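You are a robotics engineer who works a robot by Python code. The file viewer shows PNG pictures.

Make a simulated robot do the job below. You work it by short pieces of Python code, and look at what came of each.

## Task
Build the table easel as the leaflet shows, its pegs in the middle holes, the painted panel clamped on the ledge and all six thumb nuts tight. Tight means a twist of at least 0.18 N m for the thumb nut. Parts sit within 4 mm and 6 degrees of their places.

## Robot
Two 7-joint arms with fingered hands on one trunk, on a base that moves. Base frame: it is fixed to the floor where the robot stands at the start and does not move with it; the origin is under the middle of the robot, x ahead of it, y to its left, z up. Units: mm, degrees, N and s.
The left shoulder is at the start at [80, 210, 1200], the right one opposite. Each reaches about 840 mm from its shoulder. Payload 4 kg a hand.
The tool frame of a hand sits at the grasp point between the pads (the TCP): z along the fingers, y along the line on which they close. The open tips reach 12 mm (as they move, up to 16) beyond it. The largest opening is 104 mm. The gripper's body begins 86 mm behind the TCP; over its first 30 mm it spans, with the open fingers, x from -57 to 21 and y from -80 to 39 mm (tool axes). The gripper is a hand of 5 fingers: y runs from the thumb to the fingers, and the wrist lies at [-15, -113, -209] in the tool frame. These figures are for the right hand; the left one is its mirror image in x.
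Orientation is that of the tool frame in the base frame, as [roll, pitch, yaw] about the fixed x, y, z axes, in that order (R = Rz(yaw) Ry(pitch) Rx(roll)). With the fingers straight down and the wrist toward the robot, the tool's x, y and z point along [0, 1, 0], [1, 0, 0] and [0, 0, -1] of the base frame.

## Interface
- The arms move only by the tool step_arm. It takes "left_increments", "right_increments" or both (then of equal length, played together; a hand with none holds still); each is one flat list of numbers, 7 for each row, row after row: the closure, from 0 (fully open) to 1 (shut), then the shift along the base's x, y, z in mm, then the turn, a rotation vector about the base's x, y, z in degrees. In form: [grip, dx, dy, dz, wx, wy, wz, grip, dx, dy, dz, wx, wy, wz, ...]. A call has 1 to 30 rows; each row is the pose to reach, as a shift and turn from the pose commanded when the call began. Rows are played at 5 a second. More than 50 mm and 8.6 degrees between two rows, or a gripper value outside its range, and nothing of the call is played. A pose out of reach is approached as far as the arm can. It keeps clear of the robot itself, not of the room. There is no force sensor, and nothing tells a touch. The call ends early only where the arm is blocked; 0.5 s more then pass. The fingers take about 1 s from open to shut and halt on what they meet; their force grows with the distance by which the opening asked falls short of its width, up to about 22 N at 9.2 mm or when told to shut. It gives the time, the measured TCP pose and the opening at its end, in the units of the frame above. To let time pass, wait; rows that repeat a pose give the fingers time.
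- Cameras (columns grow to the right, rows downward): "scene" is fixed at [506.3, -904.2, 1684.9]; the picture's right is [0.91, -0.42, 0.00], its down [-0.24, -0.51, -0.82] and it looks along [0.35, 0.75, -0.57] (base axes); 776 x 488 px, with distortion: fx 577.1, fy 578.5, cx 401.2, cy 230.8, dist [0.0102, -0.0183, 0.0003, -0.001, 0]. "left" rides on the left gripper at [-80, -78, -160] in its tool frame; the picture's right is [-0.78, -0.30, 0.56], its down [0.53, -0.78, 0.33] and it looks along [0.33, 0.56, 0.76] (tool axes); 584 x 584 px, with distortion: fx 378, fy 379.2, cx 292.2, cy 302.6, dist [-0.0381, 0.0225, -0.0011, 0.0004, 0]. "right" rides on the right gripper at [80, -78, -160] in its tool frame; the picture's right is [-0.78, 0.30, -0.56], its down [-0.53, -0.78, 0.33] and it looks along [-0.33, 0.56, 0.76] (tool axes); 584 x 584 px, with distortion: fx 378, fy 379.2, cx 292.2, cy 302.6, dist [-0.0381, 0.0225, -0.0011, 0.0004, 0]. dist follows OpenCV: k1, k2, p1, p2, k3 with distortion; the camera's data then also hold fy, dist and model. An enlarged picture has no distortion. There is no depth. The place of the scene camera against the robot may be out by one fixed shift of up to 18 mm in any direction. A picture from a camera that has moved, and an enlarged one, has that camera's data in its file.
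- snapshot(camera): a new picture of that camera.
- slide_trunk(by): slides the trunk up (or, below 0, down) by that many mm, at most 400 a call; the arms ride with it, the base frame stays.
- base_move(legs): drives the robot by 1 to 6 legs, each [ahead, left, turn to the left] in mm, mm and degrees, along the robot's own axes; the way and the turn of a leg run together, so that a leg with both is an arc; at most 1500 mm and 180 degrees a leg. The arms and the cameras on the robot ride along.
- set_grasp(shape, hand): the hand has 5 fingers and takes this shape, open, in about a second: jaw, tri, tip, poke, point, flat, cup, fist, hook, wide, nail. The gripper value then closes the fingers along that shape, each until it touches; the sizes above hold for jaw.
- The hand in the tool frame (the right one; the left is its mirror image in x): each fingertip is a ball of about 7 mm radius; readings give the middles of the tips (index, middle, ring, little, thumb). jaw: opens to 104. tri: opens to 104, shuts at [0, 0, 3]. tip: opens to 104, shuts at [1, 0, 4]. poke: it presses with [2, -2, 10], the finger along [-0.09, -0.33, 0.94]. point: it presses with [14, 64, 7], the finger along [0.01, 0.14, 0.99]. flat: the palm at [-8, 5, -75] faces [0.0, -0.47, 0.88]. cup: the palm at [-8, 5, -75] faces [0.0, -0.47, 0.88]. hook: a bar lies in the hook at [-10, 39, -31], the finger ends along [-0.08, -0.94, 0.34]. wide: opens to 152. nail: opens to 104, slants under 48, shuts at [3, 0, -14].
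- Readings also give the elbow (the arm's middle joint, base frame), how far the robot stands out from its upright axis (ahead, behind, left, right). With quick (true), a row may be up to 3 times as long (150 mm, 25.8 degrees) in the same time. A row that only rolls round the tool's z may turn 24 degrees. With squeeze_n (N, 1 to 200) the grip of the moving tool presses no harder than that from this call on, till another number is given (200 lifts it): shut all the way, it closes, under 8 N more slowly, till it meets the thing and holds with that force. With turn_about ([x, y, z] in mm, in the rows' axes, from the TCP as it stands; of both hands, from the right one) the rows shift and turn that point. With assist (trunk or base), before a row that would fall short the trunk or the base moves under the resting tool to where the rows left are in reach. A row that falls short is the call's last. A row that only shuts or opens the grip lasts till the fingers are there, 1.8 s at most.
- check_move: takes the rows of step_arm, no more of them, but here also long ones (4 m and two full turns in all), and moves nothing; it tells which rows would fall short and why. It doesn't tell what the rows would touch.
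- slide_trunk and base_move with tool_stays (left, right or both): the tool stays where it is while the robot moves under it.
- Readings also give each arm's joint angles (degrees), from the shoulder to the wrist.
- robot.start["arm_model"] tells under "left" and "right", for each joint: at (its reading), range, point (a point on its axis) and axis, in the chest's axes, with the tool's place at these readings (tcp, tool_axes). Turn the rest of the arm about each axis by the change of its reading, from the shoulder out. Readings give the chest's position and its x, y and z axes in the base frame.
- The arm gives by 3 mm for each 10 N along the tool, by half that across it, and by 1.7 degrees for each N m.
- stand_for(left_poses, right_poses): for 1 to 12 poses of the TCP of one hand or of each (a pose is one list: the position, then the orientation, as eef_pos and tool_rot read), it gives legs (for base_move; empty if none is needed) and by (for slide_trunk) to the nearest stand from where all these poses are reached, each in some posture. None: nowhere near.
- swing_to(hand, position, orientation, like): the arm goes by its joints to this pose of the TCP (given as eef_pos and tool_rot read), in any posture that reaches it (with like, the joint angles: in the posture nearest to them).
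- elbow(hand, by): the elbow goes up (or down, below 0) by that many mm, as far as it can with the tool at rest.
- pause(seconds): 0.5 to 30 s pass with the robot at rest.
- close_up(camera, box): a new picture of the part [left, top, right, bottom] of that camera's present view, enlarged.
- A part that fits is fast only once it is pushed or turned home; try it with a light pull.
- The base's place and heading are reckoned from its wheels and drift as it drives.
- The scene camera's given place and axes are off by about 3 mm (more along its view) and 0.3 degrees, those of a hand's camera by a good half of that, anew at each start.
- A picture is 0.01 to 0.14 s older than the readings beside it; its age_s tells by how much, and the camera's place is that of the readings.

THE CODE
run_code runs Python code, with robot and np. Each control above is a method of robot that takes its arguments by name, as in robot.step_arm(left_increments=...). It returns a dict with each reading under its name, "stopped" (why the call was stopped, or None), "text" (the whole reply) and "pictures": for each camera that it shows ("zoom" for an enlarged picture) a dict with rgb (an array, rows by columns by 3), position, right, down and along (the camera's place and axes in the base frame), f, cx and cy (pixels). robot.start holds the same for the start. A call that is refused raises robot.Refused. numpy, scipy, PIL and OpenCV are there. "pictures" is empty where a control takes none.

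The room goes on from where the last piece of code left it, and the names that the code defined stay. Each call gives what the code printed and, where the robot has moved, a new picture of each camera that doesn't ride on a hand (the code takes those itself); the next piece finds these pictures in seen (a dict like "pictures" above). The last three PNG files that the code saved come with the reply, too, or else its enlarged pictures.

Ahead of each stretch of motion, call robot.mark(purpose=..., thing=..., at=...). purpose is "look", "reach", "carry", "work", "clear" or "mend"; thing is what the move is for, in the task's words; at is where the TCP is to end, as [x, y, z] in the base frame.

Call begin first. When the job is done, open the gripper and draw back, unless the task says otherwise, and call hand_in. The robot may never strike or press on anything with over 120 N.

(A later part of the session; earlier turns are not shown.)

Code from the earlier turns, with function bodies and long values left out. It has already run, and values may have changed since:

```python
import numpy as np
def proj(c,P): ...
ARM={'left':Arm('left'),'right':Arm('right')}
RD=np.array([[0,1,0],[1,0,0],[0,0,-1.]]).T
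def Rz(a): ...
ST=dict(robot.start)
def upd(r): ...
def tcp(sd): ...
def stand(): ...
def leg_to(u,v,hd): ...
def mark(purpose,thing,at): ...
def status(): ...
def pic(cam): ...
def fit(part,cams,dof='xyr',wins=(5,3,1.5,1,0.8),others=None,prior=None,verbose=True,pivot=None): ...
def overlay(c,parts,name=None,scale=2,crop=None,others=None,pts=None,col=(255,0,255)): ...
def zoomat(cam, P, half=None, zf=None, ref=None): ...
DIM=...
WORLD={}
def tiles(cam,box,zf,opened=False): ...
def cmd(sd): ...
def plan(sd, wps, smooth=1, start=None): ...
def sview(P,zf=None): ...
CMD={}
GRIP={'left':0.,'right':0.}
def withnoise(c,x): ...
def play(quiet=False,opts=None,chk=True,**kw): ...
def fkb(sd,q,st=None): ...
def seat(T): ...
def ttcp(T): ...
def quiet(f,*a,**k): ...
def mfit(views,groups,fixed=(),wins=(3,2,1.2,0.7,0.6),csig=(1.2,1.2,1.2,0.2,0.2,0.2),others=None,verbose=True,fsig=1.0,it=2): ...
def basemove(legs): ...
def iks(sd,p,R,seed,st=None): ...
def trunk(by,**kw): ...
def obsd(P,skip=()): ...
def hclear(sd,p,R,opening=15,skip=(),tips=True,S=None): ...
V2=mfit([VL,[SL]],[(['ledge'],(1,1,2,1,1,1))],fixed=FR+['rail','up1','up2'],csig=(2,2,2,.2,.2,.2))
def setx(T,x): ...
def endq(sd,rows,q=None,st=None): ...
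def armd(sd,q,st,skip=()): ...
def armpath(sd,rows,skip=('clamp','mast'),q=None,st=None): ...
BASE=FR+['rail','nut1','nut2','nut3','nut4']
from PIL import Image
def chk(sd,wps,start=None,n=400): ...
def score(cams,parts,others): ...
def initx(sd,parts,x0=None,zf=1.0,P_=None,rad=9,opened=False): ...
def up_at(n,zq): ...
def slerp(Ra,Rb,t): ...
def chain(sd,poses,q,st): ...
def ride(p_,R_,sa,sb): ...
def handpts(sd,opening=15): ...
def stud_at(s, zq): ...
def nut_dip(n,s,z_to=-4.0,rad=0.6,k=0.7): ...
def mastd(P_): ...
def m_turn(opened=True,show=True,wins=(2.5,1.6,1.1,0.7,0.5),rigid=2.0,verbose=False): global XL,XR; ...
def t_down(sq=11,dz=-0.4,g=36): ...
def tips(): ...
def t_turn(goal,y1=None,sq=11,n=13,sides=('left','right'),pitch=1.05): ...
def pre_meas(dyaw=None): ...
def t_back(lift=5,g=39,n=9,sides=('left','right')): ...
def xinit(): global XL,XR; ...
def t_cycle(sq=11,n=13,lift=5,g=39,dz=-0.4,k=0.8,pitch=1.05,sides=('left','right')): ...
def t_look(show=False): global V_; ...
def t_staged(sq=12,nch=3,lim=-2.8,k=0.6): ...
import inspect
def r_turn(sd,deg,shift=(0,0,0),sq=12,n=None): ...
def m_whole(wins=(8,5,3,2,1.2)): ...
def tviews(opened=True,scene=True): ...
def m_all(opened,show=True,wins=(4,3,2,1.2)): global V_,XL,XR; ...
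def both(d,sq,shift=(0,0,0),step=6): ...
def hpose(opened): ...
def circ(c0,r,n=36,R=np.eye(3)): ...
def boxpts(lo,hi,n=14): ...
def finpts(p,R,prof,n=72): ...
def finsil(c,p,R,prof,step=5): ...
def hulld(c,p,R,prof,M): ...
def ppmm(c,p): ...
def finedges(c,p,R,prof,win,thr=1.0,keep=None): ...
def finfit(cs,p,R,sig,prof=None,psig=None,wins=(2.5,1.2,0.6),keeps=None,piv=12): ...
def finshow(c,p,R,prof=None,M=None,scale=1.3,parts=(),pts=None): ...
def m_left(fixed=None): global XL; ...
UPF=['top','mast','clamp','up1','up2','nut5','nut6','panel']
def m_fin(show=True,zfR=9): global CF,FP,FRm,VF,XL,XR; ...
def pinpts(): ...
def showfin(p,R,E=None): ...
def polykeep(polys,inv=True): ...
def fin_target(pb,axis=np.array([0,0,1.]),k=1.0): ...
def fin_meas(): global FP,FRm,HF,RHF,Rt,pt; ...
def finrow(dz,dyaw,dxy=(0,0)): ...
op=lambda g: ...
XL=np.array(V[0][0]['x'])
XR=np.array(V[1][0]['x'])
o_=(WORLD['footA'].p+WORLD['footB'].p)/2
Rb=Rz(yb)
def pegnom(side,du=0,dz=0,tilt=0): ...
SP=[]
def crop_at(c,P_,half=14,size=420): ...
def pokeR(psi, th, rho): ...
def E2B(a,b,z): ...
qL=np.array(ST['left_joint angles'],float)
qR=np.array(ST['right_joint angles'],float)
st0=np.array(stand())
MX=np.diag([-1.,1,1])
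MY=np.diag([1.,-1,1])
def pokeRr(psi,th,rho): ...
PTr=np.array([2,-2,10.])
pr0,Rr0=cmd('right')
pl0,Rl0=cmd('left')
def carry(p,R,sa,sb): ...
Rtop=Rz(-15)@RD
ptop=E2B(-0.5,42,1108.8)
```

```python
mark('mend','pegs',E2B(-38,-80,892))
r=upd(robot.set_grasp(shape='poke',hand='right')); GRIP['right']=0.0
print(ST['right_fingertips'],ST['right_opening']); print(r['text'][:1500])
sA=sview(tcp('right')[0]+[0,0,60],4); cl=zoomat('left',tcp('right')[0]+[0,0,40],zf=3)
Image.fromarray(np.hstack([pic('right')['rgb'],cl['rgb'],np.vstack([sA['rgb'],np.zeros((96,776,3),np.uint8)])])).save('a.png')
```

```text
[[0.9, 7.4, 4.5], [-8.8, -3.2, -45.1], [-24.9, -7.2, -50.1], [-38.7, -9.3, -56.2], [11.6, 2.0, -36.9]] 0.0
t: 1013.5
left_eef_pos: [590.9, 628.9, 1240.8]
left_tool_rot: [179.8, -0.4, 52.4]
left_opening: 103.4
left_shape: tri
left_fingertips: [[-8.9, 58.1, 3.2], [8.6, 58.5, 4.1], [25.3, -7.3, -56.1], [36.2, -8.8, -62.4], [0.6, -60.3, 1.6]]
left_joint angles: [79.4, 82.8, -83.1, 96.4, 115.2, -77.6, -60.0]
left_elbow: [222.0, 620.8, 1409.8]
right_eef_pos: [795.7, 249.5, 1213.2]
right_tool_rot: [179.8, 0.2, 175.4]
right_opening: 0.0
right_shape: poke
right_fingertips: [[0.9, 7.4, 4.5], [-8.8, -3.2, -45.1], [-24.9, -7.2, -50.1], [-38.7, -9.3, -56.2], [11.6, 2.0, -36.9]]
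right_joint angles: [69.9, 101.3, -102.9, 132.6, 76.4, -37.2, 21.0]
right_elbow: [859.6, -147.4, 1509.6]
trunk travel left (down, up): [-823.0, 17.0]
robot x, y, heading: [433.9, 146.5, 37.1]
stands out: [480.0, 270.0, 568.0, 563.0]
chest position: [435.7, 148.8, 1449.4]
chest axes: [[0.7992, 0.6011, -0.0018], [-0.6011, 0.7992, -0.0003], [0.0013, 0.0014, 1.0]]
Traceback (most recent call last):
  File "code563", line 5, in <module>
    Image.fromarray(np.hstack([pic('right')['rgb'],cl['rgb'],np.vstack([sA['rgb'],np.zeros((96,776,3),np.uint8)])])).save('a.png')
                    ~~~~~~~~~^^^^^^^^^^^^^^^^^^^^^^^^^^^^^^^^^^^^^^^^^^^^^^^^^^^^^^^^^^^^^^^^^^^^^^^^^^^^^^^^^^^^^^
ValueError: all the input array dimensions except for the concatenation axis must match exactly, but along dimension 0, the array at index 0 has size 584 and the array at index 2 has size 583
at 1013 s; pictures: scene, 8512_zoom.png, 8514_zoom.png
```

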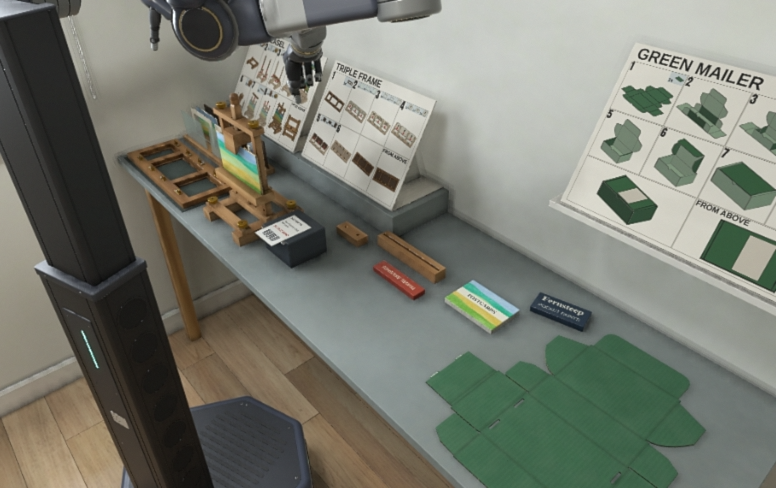

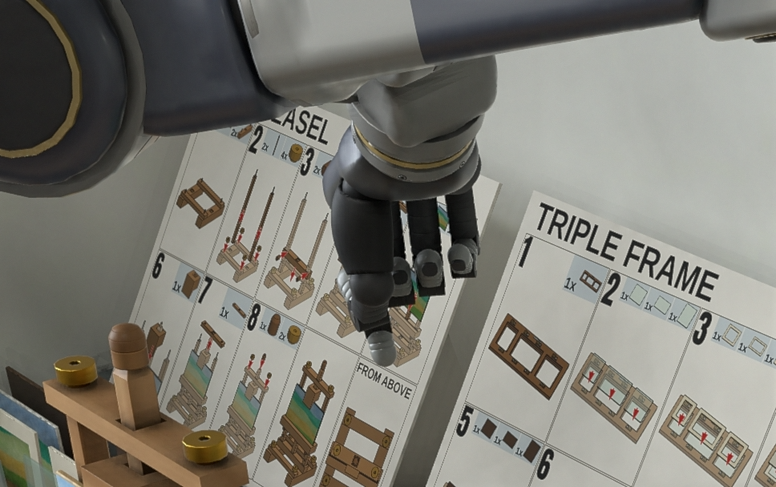

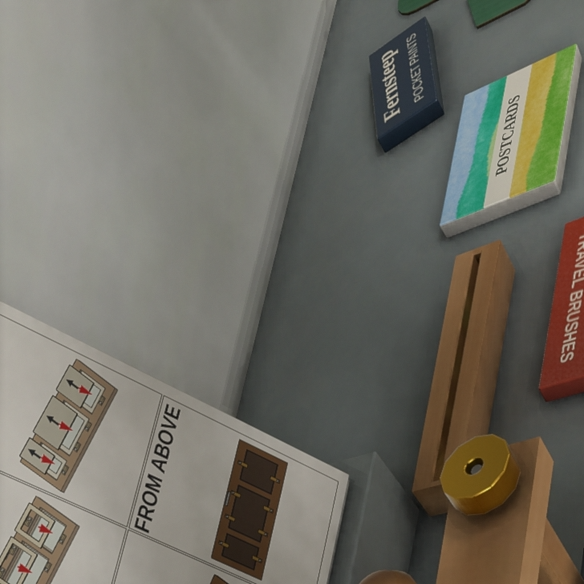

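```python
c=pic('right'); pt_,Rt_=tcp('right'); tp=np.array(ST['right_fingertips'])@Rt_.T+pt_
overlay(c,[],'a.png',scale=1.6,pts=np.vstack([tp,pt_+Rt_@[2,-2,10]]))
def pokepts():
    S=[]
    def cap(a,b,r0,r1,n):
        for t in np.linspace(0,1,n): S.append(np.r_[np.array(a,float)*(1-t)+np.array(b,float)*t,r0*(1-t)+r1*t])
    t0=np.array(TIP0); cap(t0,t0+[2,8,-22],7.2,8.3,5); cap(t0+[2,8,-22],[9,24,-50],8.5,9.5,4); cap([9,24,-50],[11,27,-92],10,12,4)
    cap([11.6,2,-37],[10,-22,-52],8,9.5,4); cap([10,-22,-52],[4,-38,-80],10,13,4); cap([4,-38,-80],[0,-40,-105],13,18,3)
    for x0,x1,dz in ((-9,-11,8),(-25,-28,4),(-38,-45,-2)):
        cap([x0,-6,-54+dz],[x0-1,2,-33+dz],7.5,8.5,3); cap([x0-1,2,-33+dz],[x1,28,-36+dz],8.5,9,3); cap([x1,28,-36+dz],[x1-1,25,-95+dz],9,11,4)
    H_=handpts('right',0); return np.vstack([S,H_[H_[:,2]<=-100]])
TIP0=[2,3,4]; PK=pokepts()
RP=pokeRr(0,10,-20); print(RP.round(2))
for b in (-80,80):
    for a in (-70,-50,-36.8):
        p=E2B(a,b,892)-RP@np.array(TIP0); Pw=PK[:,:3]@RP.T+p; o=obsd(Pw,('peg1','peg2')); print(b,a,sorted([(round(float((v-PK[:,3]).min()),1),k,int((v-PK[:,3]).argmin())) for k,v in o.items()])[:4])
```

```text
[[-0.25 -0.38  0.89]
 [-0.37  0.89  0.28]
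 [-0.89 -0.26 -0.36]]
-80 -70 [(24.2, 'ledge', 0), (29.3, 'nut1', 0), (43.1, 'bar2', 0), (46.3, 'panel', 0)]
-80 -50 [(6.7, 'ledge', 0), (27.6, 'panel', 0), (30.4, 'nut1', 1), (34.1, 'up1', 0)]
-80 -36.8 [(1.7, 'ledge', 1), (16.6, 'panel', 0), (20.9, 'up1', 0), (32.1, 'nut1', 5)]
80 -70 [(24.2, 'ledge', 0), (29.2, 'nut2', 0), (43.5, 'bar2', 0), (46.5, 'panel', 0)]
80 -50 [(6.9, 'ledge', 0), (27.9, 'panel', 0), (30.3, 'nut2', 1), (33.6, 'up2', 0)]
80 -36.8 [(2.0, 'ledge', 1), (16.9, 'panel', 0), (20.4, 'up2', 0), (32.0, 'nut2', 5)]
at 1013 s; pictures: a.png
```

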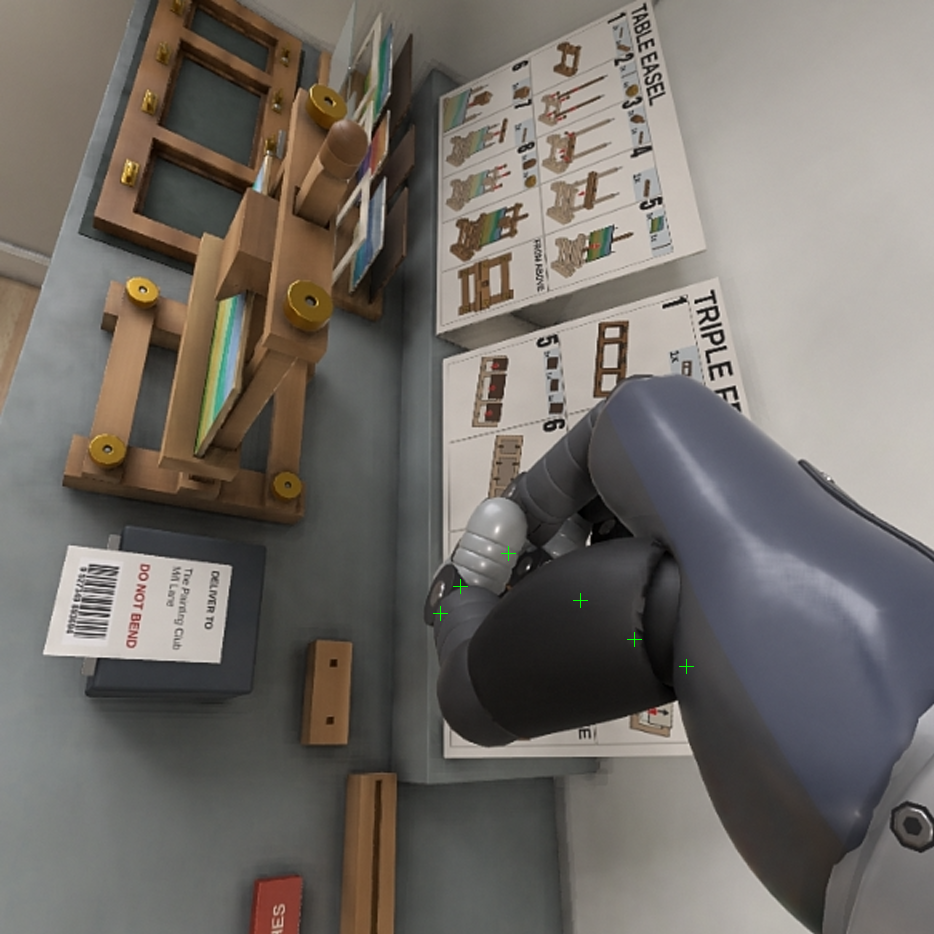

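```python
def pkclear(p,R,skip=('peg1','peg2')):
    Pw=PK[:,:3]@R.T+p; o=obsd(Pw,skip); k=min(o,key=lambda k:(o[k]-PK[:,3]).min()); return round(float((o[k]-PK[:,3]).min()),1),k
DZ=-197; TIP0=np.array([2,3,4.])
Rtop=Rz(-5)@RD; ptop=E2B(-0.5,41,1098.3+10.5); ph=ptop+[0,4,68]
pB=E2B(-78,-80,895)-RP@TIP0
pl0,Rl0=cmd('left'); pr0,Rr0=cmd('right')
rl=chk('left',[(ph+[-10,25,22],slerp(Rl0,Rtop,0.8),1.0,150,40),(ph,Rtop,1.0,100,30)])
rr=chk('right',[(np.array([785,75,1150.]),slerp(Rr0,RP,0.55),0.0,160,35),(pB-[0,0,DZ],RP,0.0,140,35)])
print([round(g,2) for p,R,g in rl]); print([hclear('left',p,R,opening=104*(1-g)) for p,R,g in rl])
print([pkclear(p,R) for p,R,g in rr]); print(armpath('right',rr,skip=()))
ql,mm,_=endq('left',rl); qr,mr,_=endq('right',rr); print(ql.round(),mm,qr.round(),mr)
for dz in np.linspace(0,DZ,6): print(round(dz),pkclear(pB-[0,0,DZ]+[0,0,dz],RP),armd('right',qr,st0+[0,0,0,dz]),fkb('right',qr,st0+[0,0,0,dz])[2][[3,5]].round().tolist())
n=max(len(rl),len(rr)); 
def hh(pl,Rl,ol,pr,Rr):
    A=handpts('left',ol); PA=A[:,:3]@Rl.T+pl; PB=PK[:,:3]@Rr.T+pr
    return round(float((np.linalg.norm(PA[:,None]-PB[None],axis=2)-A[:,3][:,None]-PK[:,3][None]).min()))
print([hh(*rl[min(i,len(rl)-1)][:2],104*(1-rl[min(i,len(rl)-1)][2]),*rr[min(i,len(rr)-1)][:2]) for i in range(n)])
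```

```text
8 1 every row is in reach
14 1 every row is in reach
[0.09, 0.29, 0.48, 0.67, 0.87, 1.0, 1.0, 1.0]
[(109.6, 'fin'), (99.5, 'fin'), (88.3, 'fin'), (75.3, 'fin'), (60.4, 'fin'), (43.5, 'fin'), (26.4, 'fin'), (18.5, 'fin')]
[(175.1, 'nut5'), (161.6, 'nut5'), (148.6, 'nut5'), (135.9, 'nut5'), (123.3, 'nut5'), (112.6, 'nut5'), (102.1, 'top'), (88.4, 'top'), (71.6, 'top'), (57.3, 'top'), (47.9, 'top'), (45.8, 'top'), (51.1, 'top'), (54.1, 'top')]
[(219, 'wleaf'), (210, 'wleaf'), (204, 'wleaf'), (203, 'wleaf'), (210, 'wleaf'), (224, 'wleaf'), (226, 'nut5'), (216, 'nut5'), (202, 'nut5'), (191, 'nut5'), (181, 'nut5'), (172, 'nut5'), (166, 'top'), (163, 'top')]
[  66.   82. -102.  122.   53.  -54.   42.] 25.179636146999428 [  -3.   59. -134.  112.  -21.  -89.   23.] 6.3908752488751475
0 (54.1, 'top') (162, 'top') [[873.0, -73.0, 1306.0], [606.0, 28.0, 1213.0]]
-39 (53.4, 'panel') (150, 'top') [[873.0, -73.0, 1267.0], [606.0, 28.0, 1174.0]]
-79 (51.1, 'panel') (145, 'top') [[873.0, -73.0, 1228.0], [606.0, 28.0, 1134.0]]
-118 (51.4, 'panel') (143, 'panel') [[873.0, -73.0, 1188.0], [606.0, 28.0, 1095.0]]
-158 (31.5, 'ledge') (130, 'label') [[873.0, -73.0, 1149.0], [606.0, 28.0, 1056.0]]
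-197 (31.2, 'ledge') (99, 'label') [[873.0, -73.0, 1109.0], [606.0, 28.0, 1016.0]]
[293, 276, 261, 248, 212, 175, 138, 117, 112, 112, 118, 129, 129, 129]
at 1013 s; pictures: scene
```

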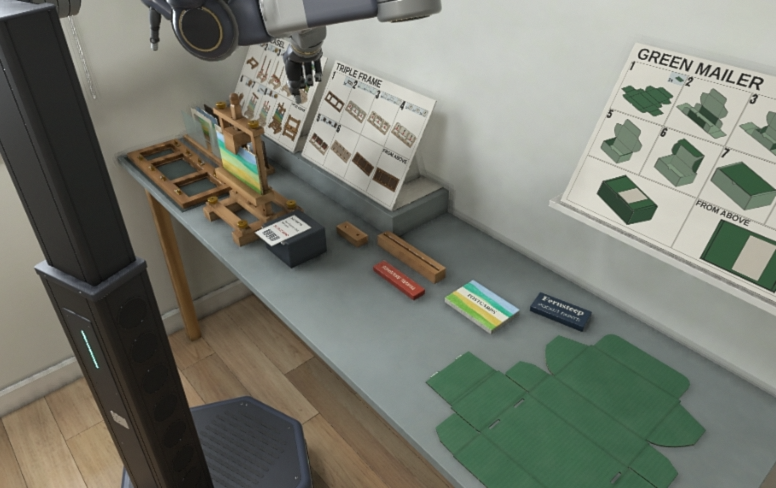

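```python
RP=pokeRr(0,10,-30); pB=E2B(-75,-80,895)-RP@TIP0
rr=chk('right',[(np.array([790,85,1135.]),slerp(Rr0,RP,0.55),0.0,160,35),(pB-[0,0,DZ],RP,0.0,140,35)])
qr,mr,_=endq('right',rr); print(qr.round(),mr,min(pkclear(p,R) for p,R,g in rr),min(armpath('right',rr,skip=())))
assert mr>6 and min(pkclear(p,R) for p,R,g in rr)[0]>28
play(left=rl,right=rr,opts=dict(squeeze_n=15)); print(ST['right_fingertips'],ST['left_fingertips']); status()
print([pkclear(tcp('right')[0]+[0,0,dz],tcp('right')[1]) for dz in np.linspace(0,DZ,6)])
```

```text
14 1 every row is in reach
[  -9.   68. -131.  114.   -3.  -86.   21.] 9.585167608486188 (41.2, 'top') (159, 'nut5')
left at [827.3, 306.8, 1178.0] off [4.8, -2.7, 1.2] [0.38, -0.24, -0.35] open 0.0 q [65, 81, -101, 123, 52, -57, 42] t 1016.9
right at [751.9, 178.2, 1095.2] off [3.9, -2.8, -1.3] [0.34, -0.03, -0.02] open 0.0 q [-6, 66, -131, 115, -6, -87, 19] t 1016.9
[[1.9, -0.7, 2.9], [-9.1, -4.1, -47.3], [-25.4, -6.5, -54.1], [-37.6, -9.8, -61.2], [6.2, -2.7, -41.3]] [[-8.6, 2.5, 4.4], [10.3, 1.3, 2.9], [24.1, -7.3, -58.6], [36.0, -7.8, -64.7], [0.5, -2.6, 1.1]]
left [ 827.25  306.84 1178.  ] rot [ 0.39 -0.22 -5.35] open 0.0 tri q [65, 81, -101, 123, 52, -57, 42] elb [495.0, 535.0, 1401.0]
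right [ 751.91  178.23 1095.2 ] rot [-62.63 -51.63 113.52] open 0.0 poke q [-6, 66, -131, 115, -6, -87, 19] elb [884.0, -49.0, 1336.0]
stand [ 479.09   13.08   19.45 1447.6 ] t 1016.9
[(47.3, 'top'), (46.5, 'panel'), (44.2, 'panel'), (44.6, 'panel'), (24.6, 'ledge'), (24.8, 'ledge')]
at 1017 s; pictures: scene
```

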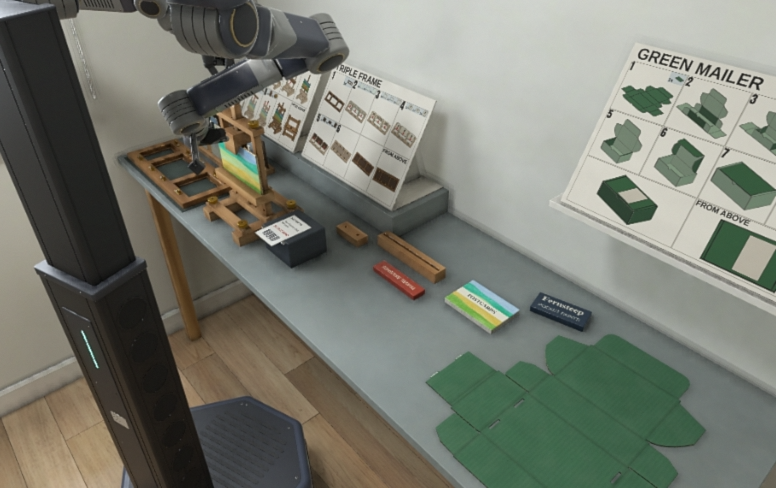

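```python
trunk(DZ,tool_stays='left'); status()
TIP0=np.array([2.3,0,3.3]); PK=pokepts()
c=pic('right'); Image.fromarray(np.hstack([c['rgb'],pic('left')['rgb']])).resize((1752,876),Image.BICUBIC).save('a.png')
```

```text
left at [826.5, 307.7, 1177.9] off [4.0, -1.8, 1.1] [0.38, -0.24, -0.35] open 0.0 q [65, 99, -73, 121, 85, -69, 37] t 1019.6
right at [751.5, 178.8, 947.9] off [3.4, -2.2, 48.4] [0.3, 0.11, -0.16] open 0.0 q [-6, 66, -131, 115, -6, -87, 19] t 1019.6
chest 1447.6 -> 1300.1
left [ 826.48  307.72 1177.9 ] rot [ 0.39 -0.22 -5.35] open 0.0 tri q [65, 99, -73, 121, 85, -69, 37] elb [497.0, 536.0, 1342.0]
right [751.46 178.8  947.9 ] rot [-62.53 -51.42 113.49] open 0.0 poke q [-6, 66, -131, 115, -6, -87, 19] elb [885.0, -47.0, 1187.0]
stand [ 479.09   13.08   19.45 1300.1 ] t 1019.6
at 1020 s; pictures: scene, a.png
```

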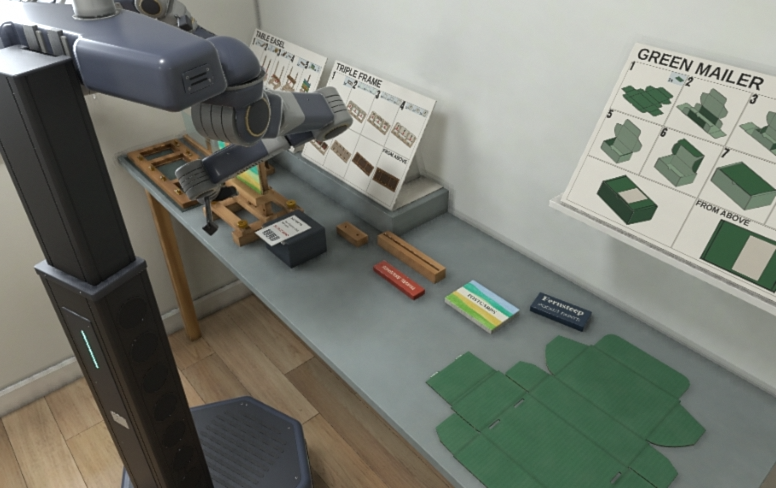

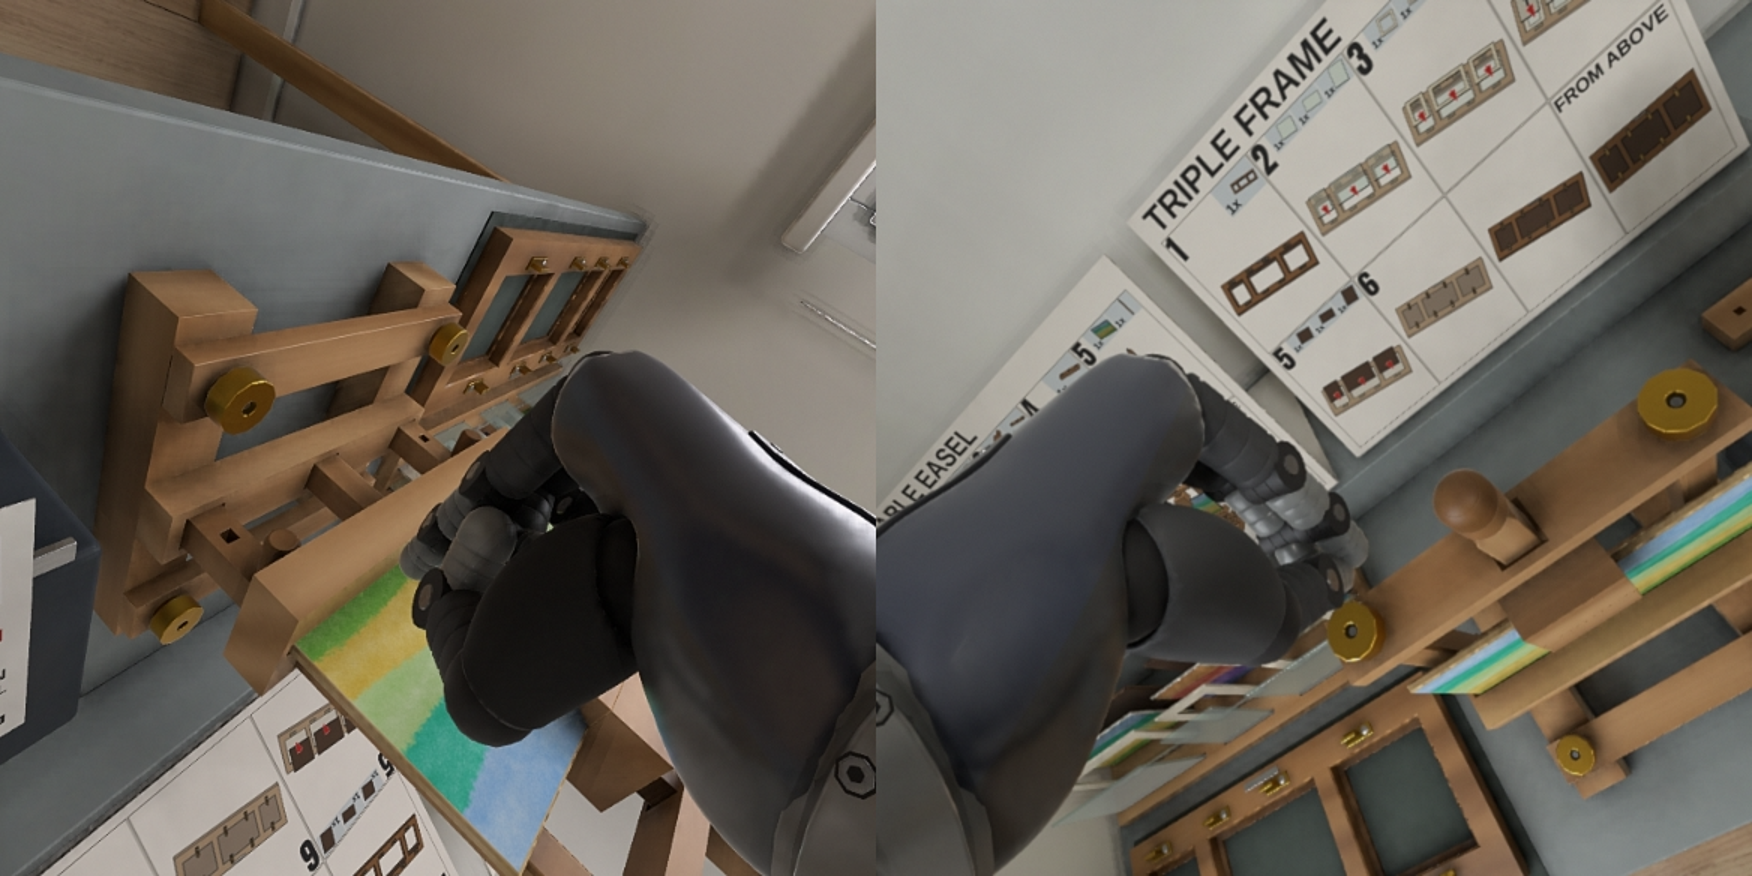

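```python
p_,R_=CMD['right']; CMD['right']=(p_+[0,0,49.5],R_)
def m_two(opL=False):
    global XL,XR,V2
    FX=BASE+['ledge']
    XL=quiet(initx,'left',[WORLD[n] for n in FX+['top','nut5','nut6']],x0=np.r_[tcp('left')[1].T@(cmd('left')[0]-tcp('left')[0]),0,0,0],rad=5,opened=opL)
    XR=quiet(initx,'right',[WORLD[n] for n in FX],x0=np.r_[tcp('right')[1].T@(cmd('right')[0]-tcp('right')[0]),0,0,0],rad=5,opened=False)
    vs=[setx(tiles('left',[200,150,584,584],2.2,opL),XL),setx(tiles('right',[0,100,400,584],2.2,False),XR),[sview(np.array([800,240,830.]),5)]]
    V=mfit(vs,[(BASE+['ledge']+UPF,(.8,.8,.02,.02,.02,.4),WORLD['rail'].p*[1,1,0]+[0,0,800])],wins=(4,2.5,1.5),csig=(2.5,2.5,2.5,.3,.3,.3),verbose=False)
    V=mfit(V,[(UPF,(.15,.15,.3,.3,.4,.2),WORLD['rail'].p*[1,1,0]+[0,0,815]),('ledge',(.6,.6,.6,.2,.6,.2))],fixed=BASE,wins=(1.5,1,.6),csig=(2.5,2.5,2.5,.3,.3,.3),verbose=False)
    XL=np.array(V[0][0]['x']);XR=np.array(V[1][0]['x']); V2=V
    for i,sd in enumerate(('left','right')): print(sd,ttcp(V[i])[0].round(1),'true-cmd',(ttcp(V[i])[0]-cmd(sd)[0]).round(1))
    print([(k,WORLD[k].p.round(1).tolist()) for k in ('footA','footB','ledge','top')])
m_two()
EZ=[WORLD[k] for k in BASE+['ledge']+UPF]
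Image.fromarray(np.hstack([overlay(withnoise(pic('right'),XR),EZ,None,scale=1.5),overlay(withnoise(pic('left'),XL),EZ,None,scale=1.5)])).save('a.png')
st=np.array(stand()); qR=np.array(ST['right_joint angles'],float); q=qR; pr0,Rr0=cmd('right'); prev=(pr0,Rr0)
for a_,b in ((-70,-80),(-30,-80),(-68,-80),(-68,0),(-68,80),(-30,80)):
    nx=(E2B(a_,b,892)-RP@TIP0,RP); ms,q=chain('right',[prev,nx],q,st); prev=nx; print(a_,b,ms,q.round(),armd('right',q,st),fkb('right',q,st)[2][3].round(),pkclear(*nx))
```

```text
left [ 821.9  310.6 1178. ] true-cmd [-0.5  1.1  1.2]
right [746.1 181.6 948.9] true-cmd [-1.9  0.6 -0.1]
[('footA', [822.2, 344.7, 800.1]), ('footB', [824.9, 184.4, 799.9]), ('ledge', [823.2, 264.3, 902.1]), ('top', [822.7, 263.7, 1084.5])]
-70 -80 [12] [  -8.   61. -135.  105.  -10.  -81.   23.] (103, 'label') [ 869.  -50. 1169.] (24.1, 'ledge')
-30 -80 [10] [  -3.   66. -137.  104.  -10.  -74.   24.] (83, 'label') [ 887.  -68. 1192.] (0.2, 'ledge')
-68 -80 [12] [  -7.   62. -135.  105.  -10.  -81.   23.] (102, 'label') [ 870.  -51. 1171.] (22.2, 'ledge')
-68 0 [19] [ -17.   62. -123.   91.   -2.  -74.   17.] (82, 'top') [ 849.  -13. 1169.] (22.2, 'ledge')
-68 80 [29] [ -28.   63. -114.   75.    5.  -65.   12.] (52, 'top') [ 817.   29. 1171.] (22.2, 'ledge')
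-30 80 [32] [ -24.   64. -115.   74.    5.  -61.   11.] (35, 'top') [ 835.   14. 1178.] (0.3, 'ledge')
at 1020 s; pictures: a.png
```

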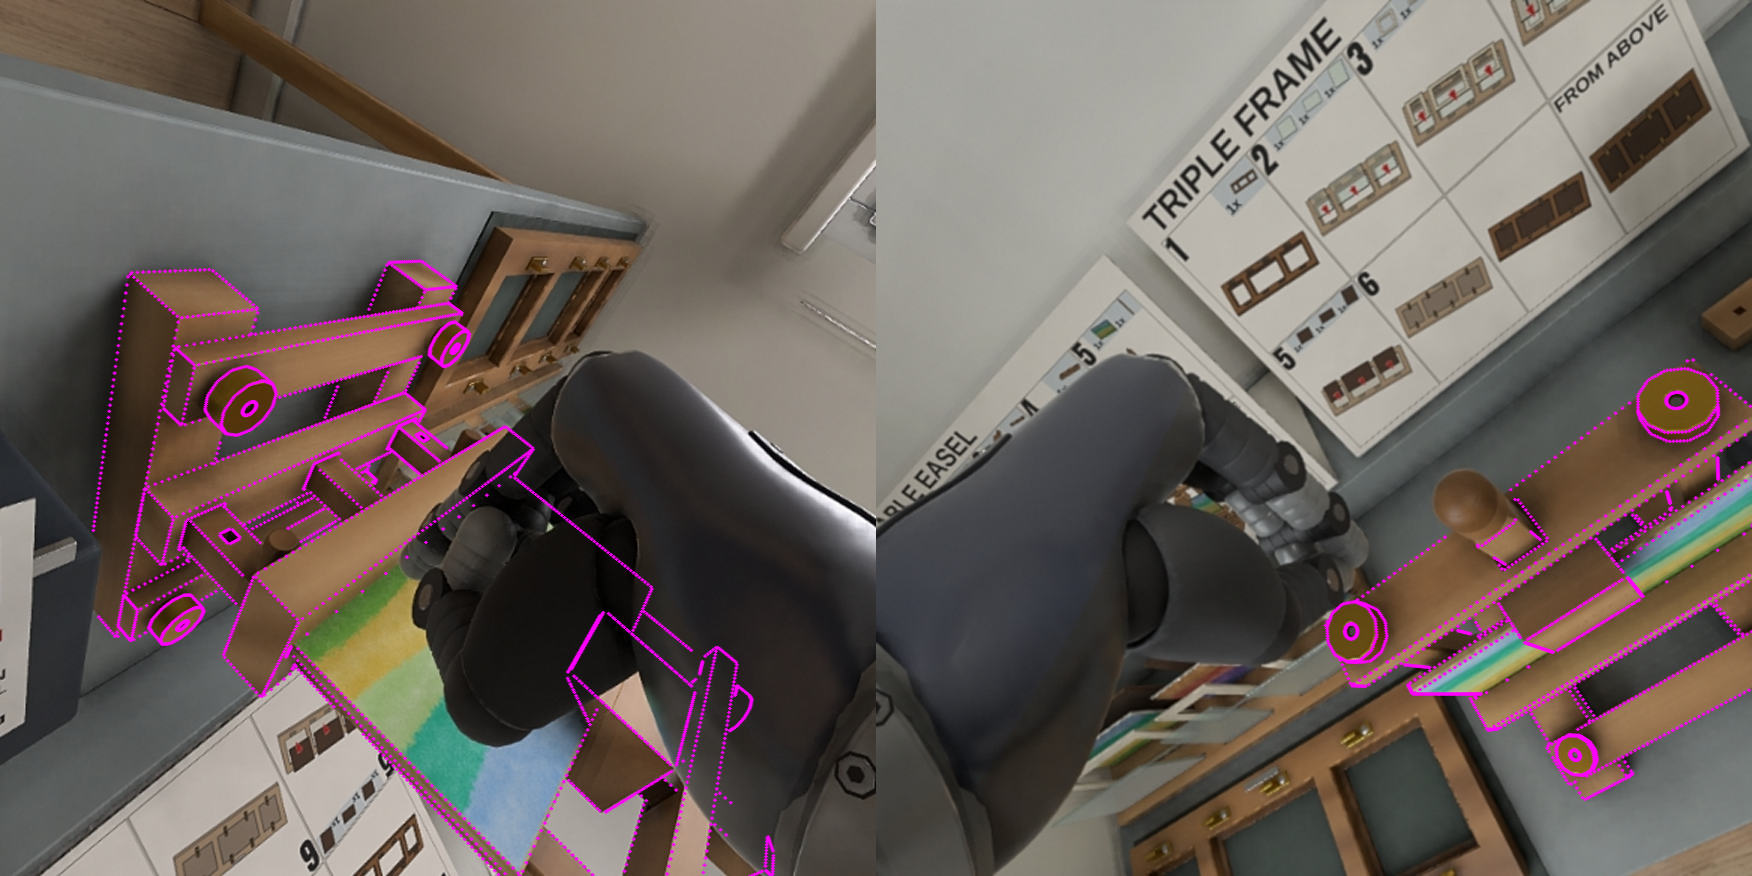

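```python
seat(V2[0]); seat(V2[1])
tb=WORLD['top'].p; ptop=np.array([tb[0]-0.7-1.2,tb[1]+42,tb[2]+13.85+11.2])
pB=E2B(-72,-80,892)-RP@TIP0
rl=plan('left',[(ptop+[0,0,14],Rtop,1.0,110,20),(ptop+[0,0,2],Rtop,1.0,40,20)])+[(ptop+[0,0,-1],Rtop,1.0),(ptop+[0,0,-4],Rtop,1.0)]
rr=plan('right',[(pB,RP,0.0,70,20)])
print([hclear('left',p,R,opening=0,skip=('top',)) for p,R,g in rl])
play(left=rl,right=rr); print(ST['left_fingertips'],ST['right_fingertips'])
m_two()
def pegviews(side,zf=7):
    q=pegnom(side); return withnoise(zoomat('right',q.w([0,0,12]),zf=zf),XR)
zB=pegviews(-1); zA=pegviews(1,11)
def shw(c,side,q=None):
    o=overlay(c,[q or pegnom(side),WORLD['up1' if side<0 else 'up2'],WORLD['ledge']],None,scale=1.3,others=[WORLD['ledge']]); raw=np.array(Image.fromarray(c['rgb']).resize(o.shape[:2][::-1],Image.BICUBIC))
    return np.vstack([(raw.astype(float)*1.5).clip(0,255).astype(np.uint8),o])
Image.fromarray(np.hstack([shw(zB,-1),shw(zA,1)])).save('a.png')
```

```text
seat left [-0.54  1.09  1.21] [ 0.44 -0.3  -0.12]
seat right [-1.93  0.52 -0.06] [ 0.42 -0.02  0.03]
[(17.4, 'fin'), (14.7, 'fin'), (8.7, 'nut6'), (6.1, 'nut6'), (6.1, 'nut6'), (6.1, 'nut6'), (6.0, 'nut6')]
left at [825.6, 302.2, 1110.5] off [4.8, -3.5, 5.0] [-0.23, -0.28, -0.35] open 0.0 q [64, 91, -86, 125, 69, -63, 41] t 1021.6
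right at [755.0, 180.6, 892.0] off [4.5, -3.3, -3.2] [-0.02, 0.13, -0.22] open 0.0 q [-7, 61, -136, 105, -11, -82, 24] t 1021.6
[[-8.6, 0.3, 3.2], [7.8, 1.3, 2.3], [24.6, -3.7, -65.8], [37.3, -5.6, -70.3], [0.2, -3.7, 1.8]] [[1.9, -0.7, 2.9], [-9.1, -4.1, -47.3], [-25.4, -6.5, -54.1], [-37.6, -9.8, -61.2], [6.2, -2.7, -41.3]]
left [ 821.4  305.6 1109.5] true-cmd [ 0.6 -0.2  4. ]
right [750.8 183.7 893.8] true-cmd [ 0.3 -0.2 -1.4]
[('footA', [822.1, 344.6, 800.1]), ('footB', [824.9, 184.4, 799.9]), ('ledge', [823.3, 264.2, 902.7]), ('top', [822.9, 263.6, 1084.4])]
at 1022 s; pictures: scene, a.png
```

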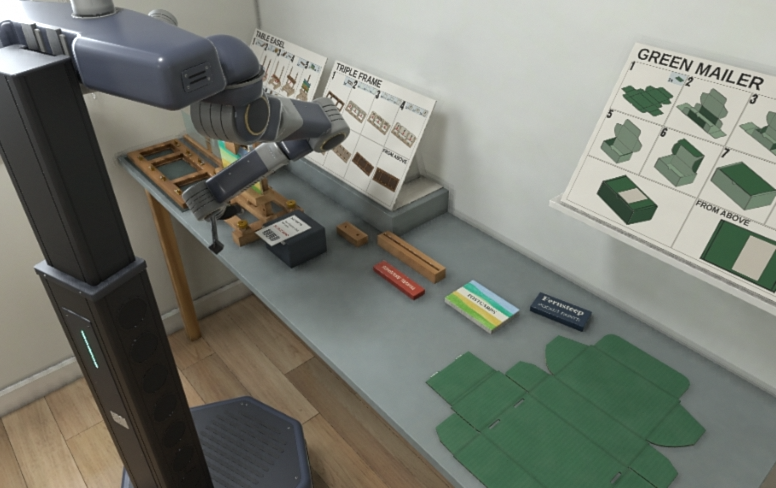

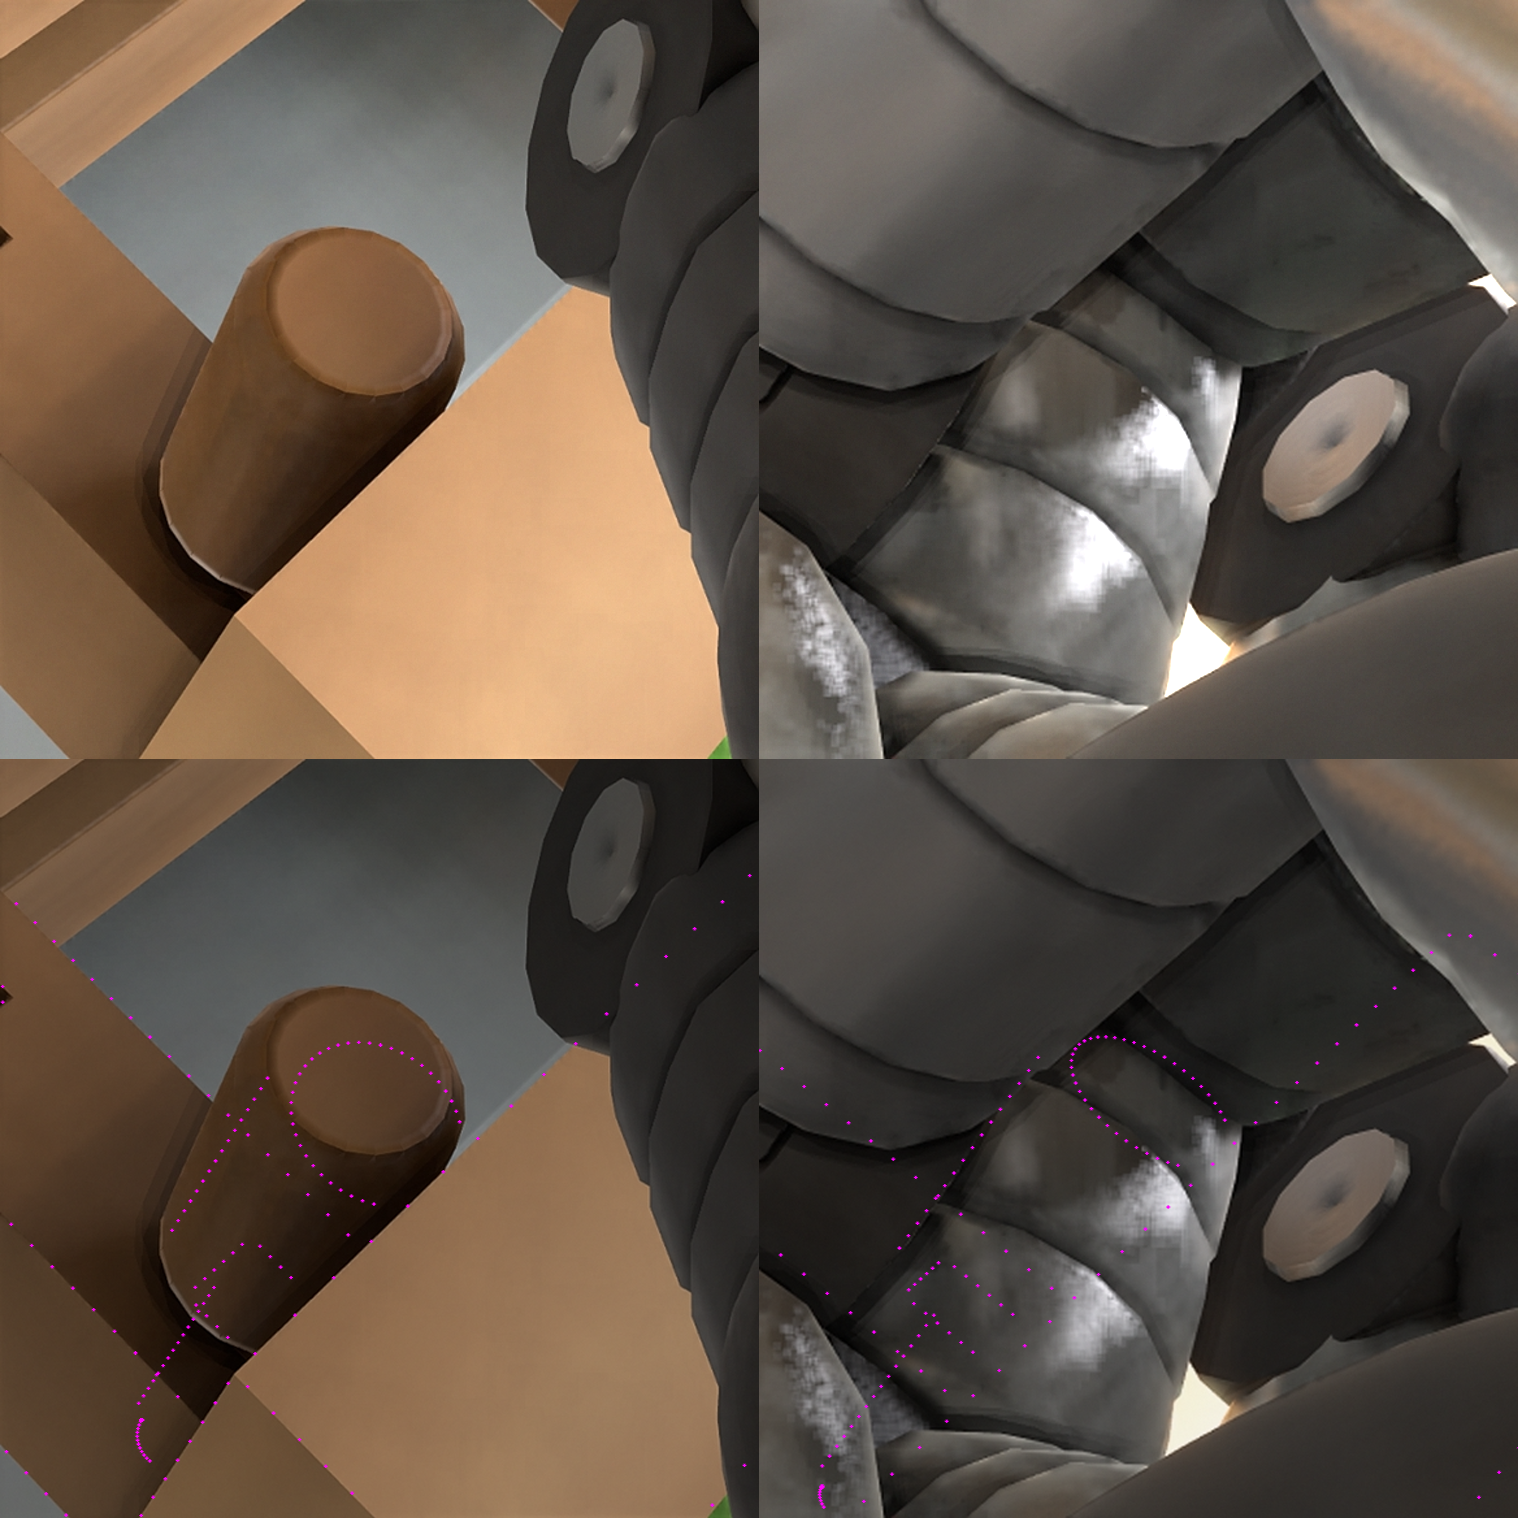

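```python
def pegfit(cs,side,q0,wins=(3,2,1.2,0.7,0.5),prior=(3,3,3,8,8,0.01),verbose=False):
    oth=[WORLD['ledge']]
    q=fit(q0,cs,'xyzab',wins=wins,prior=prior,pivot=(0,0,10),others=oth,verbose=verbose)
    un=WORLD['up1' if side<0 else 'up2']; sh=Rb.T@(q.p-o_); en=Rb.T@(q.w([0,0,DIM['peg']['H']])-o_); ax_=Rb.T@q.R[:,2]
    print('side',side,'shoulder',sh.round(1),'end',en.round(1),'droop %.1f yaw %.1f'%(np.degrees(-ax_[2]),np.degrees(ax_[1])),'score',round(score(cs,[q],oth)),'upright',(Rb.T@(up_at(un.name,895.5)-o_)).round(1))
    return q
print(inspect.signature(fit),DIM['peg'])
qB=pegfit([zB],-1,pegnom(-1,2,-0.5,6))
qB2=pegfit([zB,SP[1]],-1,qB,wins=(1.5,1,.6))
o1=overlay(zB,[qB2,WORLD['up1'],WORLD['ledge']],None,scale=1.3,others=[WORLD['ledge']])
s_=SP[1]; u=proj(s_,qB2.w([[0,0,21]]))[0]; x,y=(u*8).astype(int); o2=overlay(s_,[qB2,WORLD['ledge']],None,scale=8,others=[WORLD['ledge']])[y-379:y+380,x-380:x+380]
Image.fromarray(np.hstack([o1,o2])).save('a.png')
```

```text
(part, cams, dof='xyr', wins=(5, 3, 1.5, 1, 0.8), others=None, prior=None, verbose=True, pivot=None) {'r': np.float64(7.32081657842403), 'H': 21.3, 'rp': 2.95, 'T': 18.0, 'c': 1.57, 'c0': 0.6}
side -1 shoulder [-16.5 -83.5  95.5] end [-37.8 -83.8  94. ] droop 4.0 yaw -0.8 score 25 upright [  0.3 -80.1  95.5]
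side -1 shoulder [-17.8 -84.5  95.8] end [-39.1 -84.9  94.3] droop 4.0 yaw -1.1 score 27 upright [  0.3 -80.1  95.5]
at 1022 s; pictures: a.png
```

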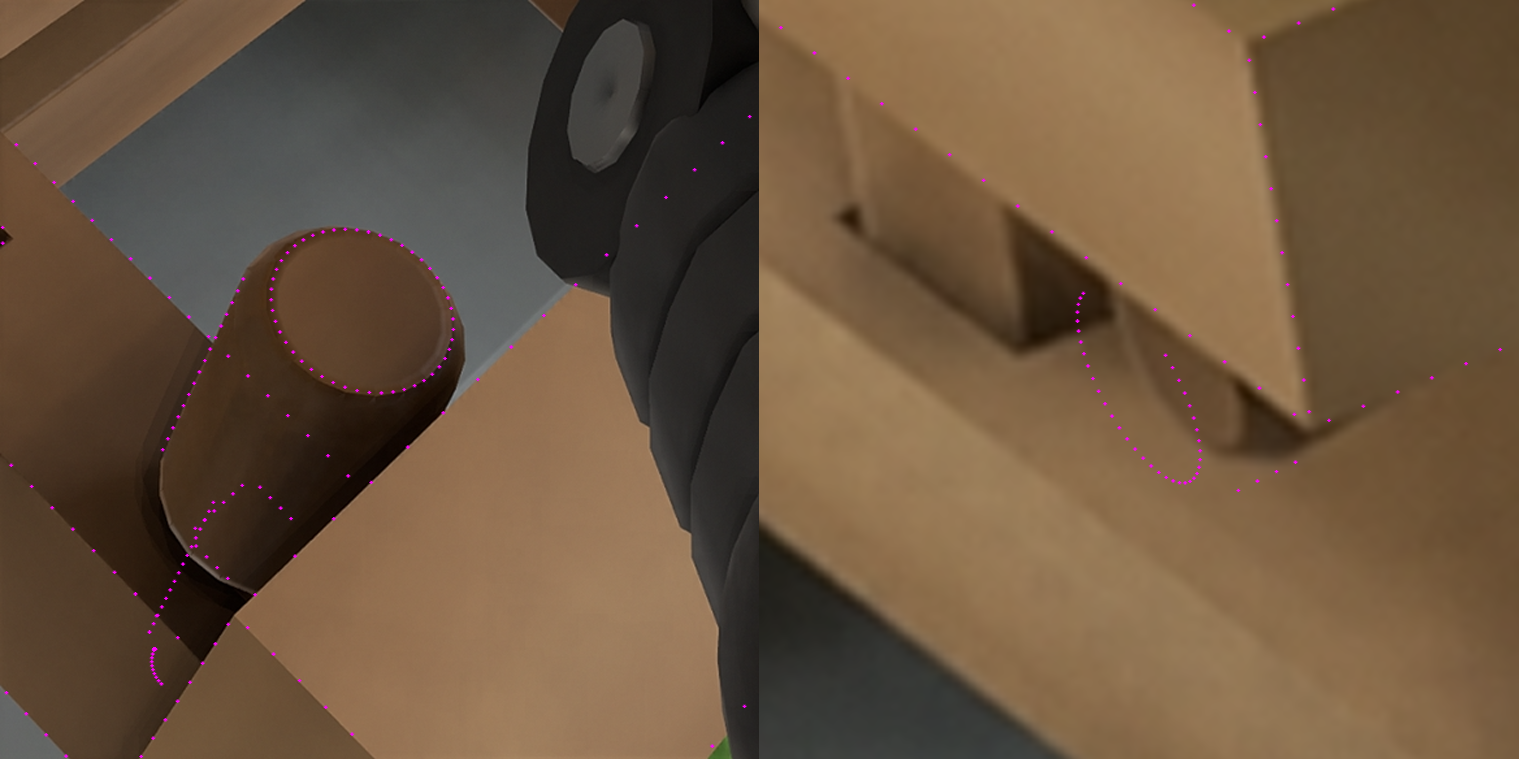

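```python
def alongray(q,c,b_target):
    d=q.p-c['position']; d/=np.linalg.norm(d); t=(b_target-(Rb.T@(q.p-o_))[1])/(Rb.T@d)[1]; q=q.copy(); q.p=q.p+d*t; return q
qB=pegfit([zB],-1,alongray(qB2,zB,-80.2),wins=(1.2,.8,.5),prior=(2,0.15,1,4,4,0.01))
o1=overlay(zB,[qB,WORLD['up1'],WORLD['ledge']],None,scale=1.3,others=[WORLD['ledge']])
o2=overlay(s_,[qB,WORLD['ledge']],None,scale=8,others=[WORLD['ledge']])[y-379:y+380,x-380:x+380]
Image.fromarray(np.hstack([o1,o2])).save('a.png')
```

```text
side -1 shoulder [-12.7 -80.2  94.3] end [-34.  -80.6  93.5] droop 2.3 yaw -1.2 score 23 upright [  0.3 -80.1  95.5]
at 1022 s; pictures: a.png
```

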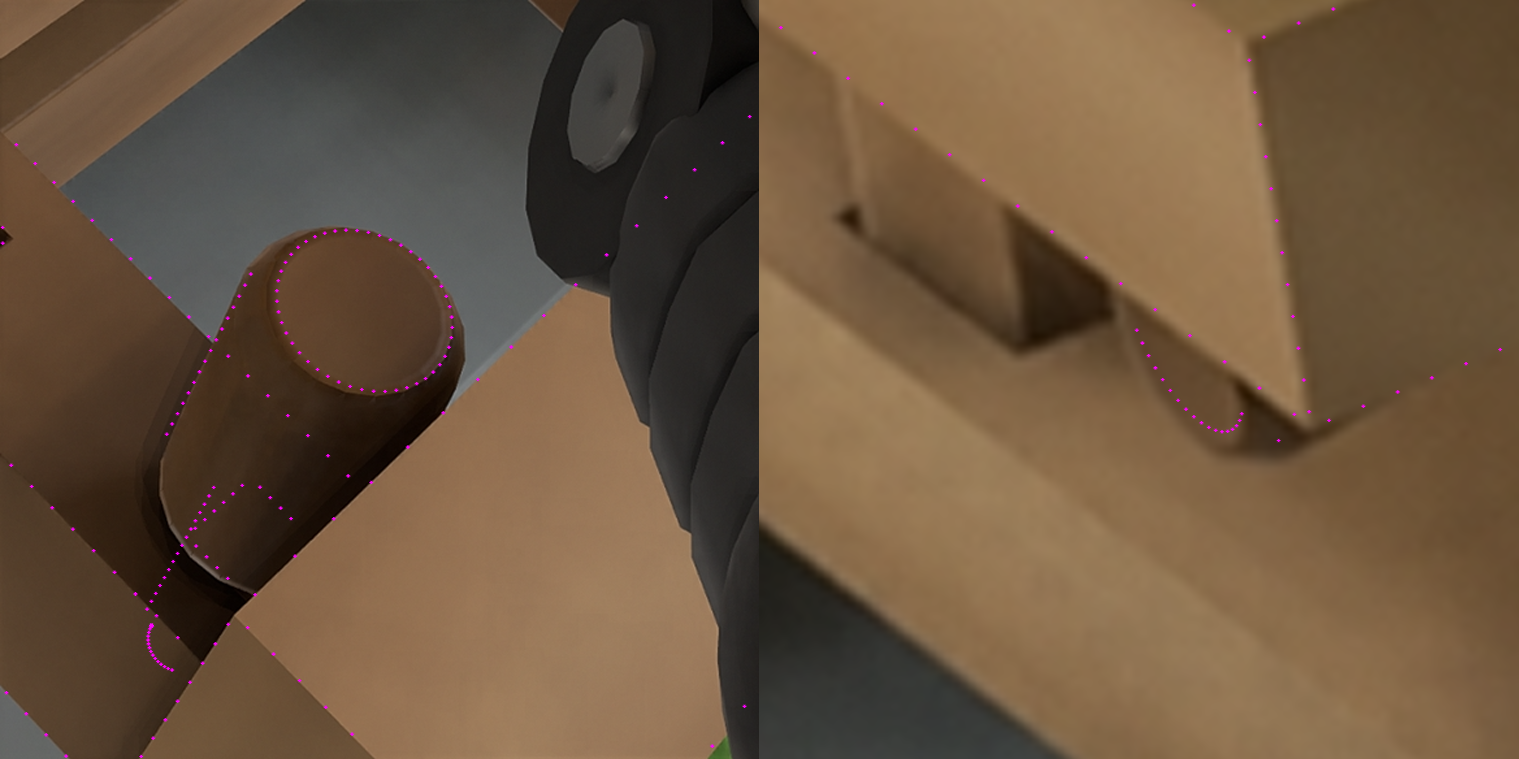

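```python
seat(V2[1])
def pk(a,b,z): return (E2B(a,b,z)-RP@TIP0,RP,0.0)
mark('work','right peg',pk(-36.5,-80.5,892.5)[0])
play(right=[pk(a,-80.6,z) for a,z in ((-63,892),(-53,892),(-46,892.2),(-42.5,892.2),(-39.5,892.4),(-36.5,892.6),(-33.5,892.8))])
def tipnow():
    p_,R_=ttcp(V2[1]); t=p_+R_@np.array(ST['right_fingertips'][0]); t0=p_+R_@TIP0
    print('tip',(Rb.T@(t-o_)).round(1),'nominal tip',(Rb.T@(t0-o_)).round(1),ST['right_fingertips'][0],'uprights',[(Rb.T@(up_at(n,895.5)-o_)).round(1).tolist() for n in ('up1','up2')])
m_two(); tipnow()
c=withnoise(zoomat('right',E2B(-25,-80,893),zf=4),XR)
Image.fromarray(np.hstack([overlay(c,[WORLD['ledge'],WORLD['up1']],None,scale=1.5),overlay(withnoise(pic('right'),XR),[WORLD[k] for k in BASE+['ledge']],None,scale=1.5)])).save('a.png')
```

```text
seat right [ 0.34 -0.18 -1.42] [ 0.06  0.22 -0.01]
right at [791.6, 180.9, 896.9] off [2.6, -2.9, 0.9] [-0.11, 0.17, -0.12] open 0.0 q [-2, 66, -138, 106, -10, -76, 25] t 1023.4
left [ 821.7  305.5 1109.3] true-cmd [ 0.9 -0.3  3.8]
right [788.  184.7 897.5] true-cmd [-1.   0.8  1.5]
[('footA', [822.1, 344.6, 800.1]), ('footB', [825.0, 184.3, 799.9]), ('ledge', [823.6, 264.1, 903.0]), ('top', [823.2, 263.6, 1084.4])]
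tip [-34.7 -78.9  94.5] nominal tip [-34.5 -79.8  94.3] [1.8, 0.7, 3.3] uprights [[0.6, -80.1, 95.5], [-0.4, 79.6, 95.5]]
at 1024 s; pictures: scene, a.png
```

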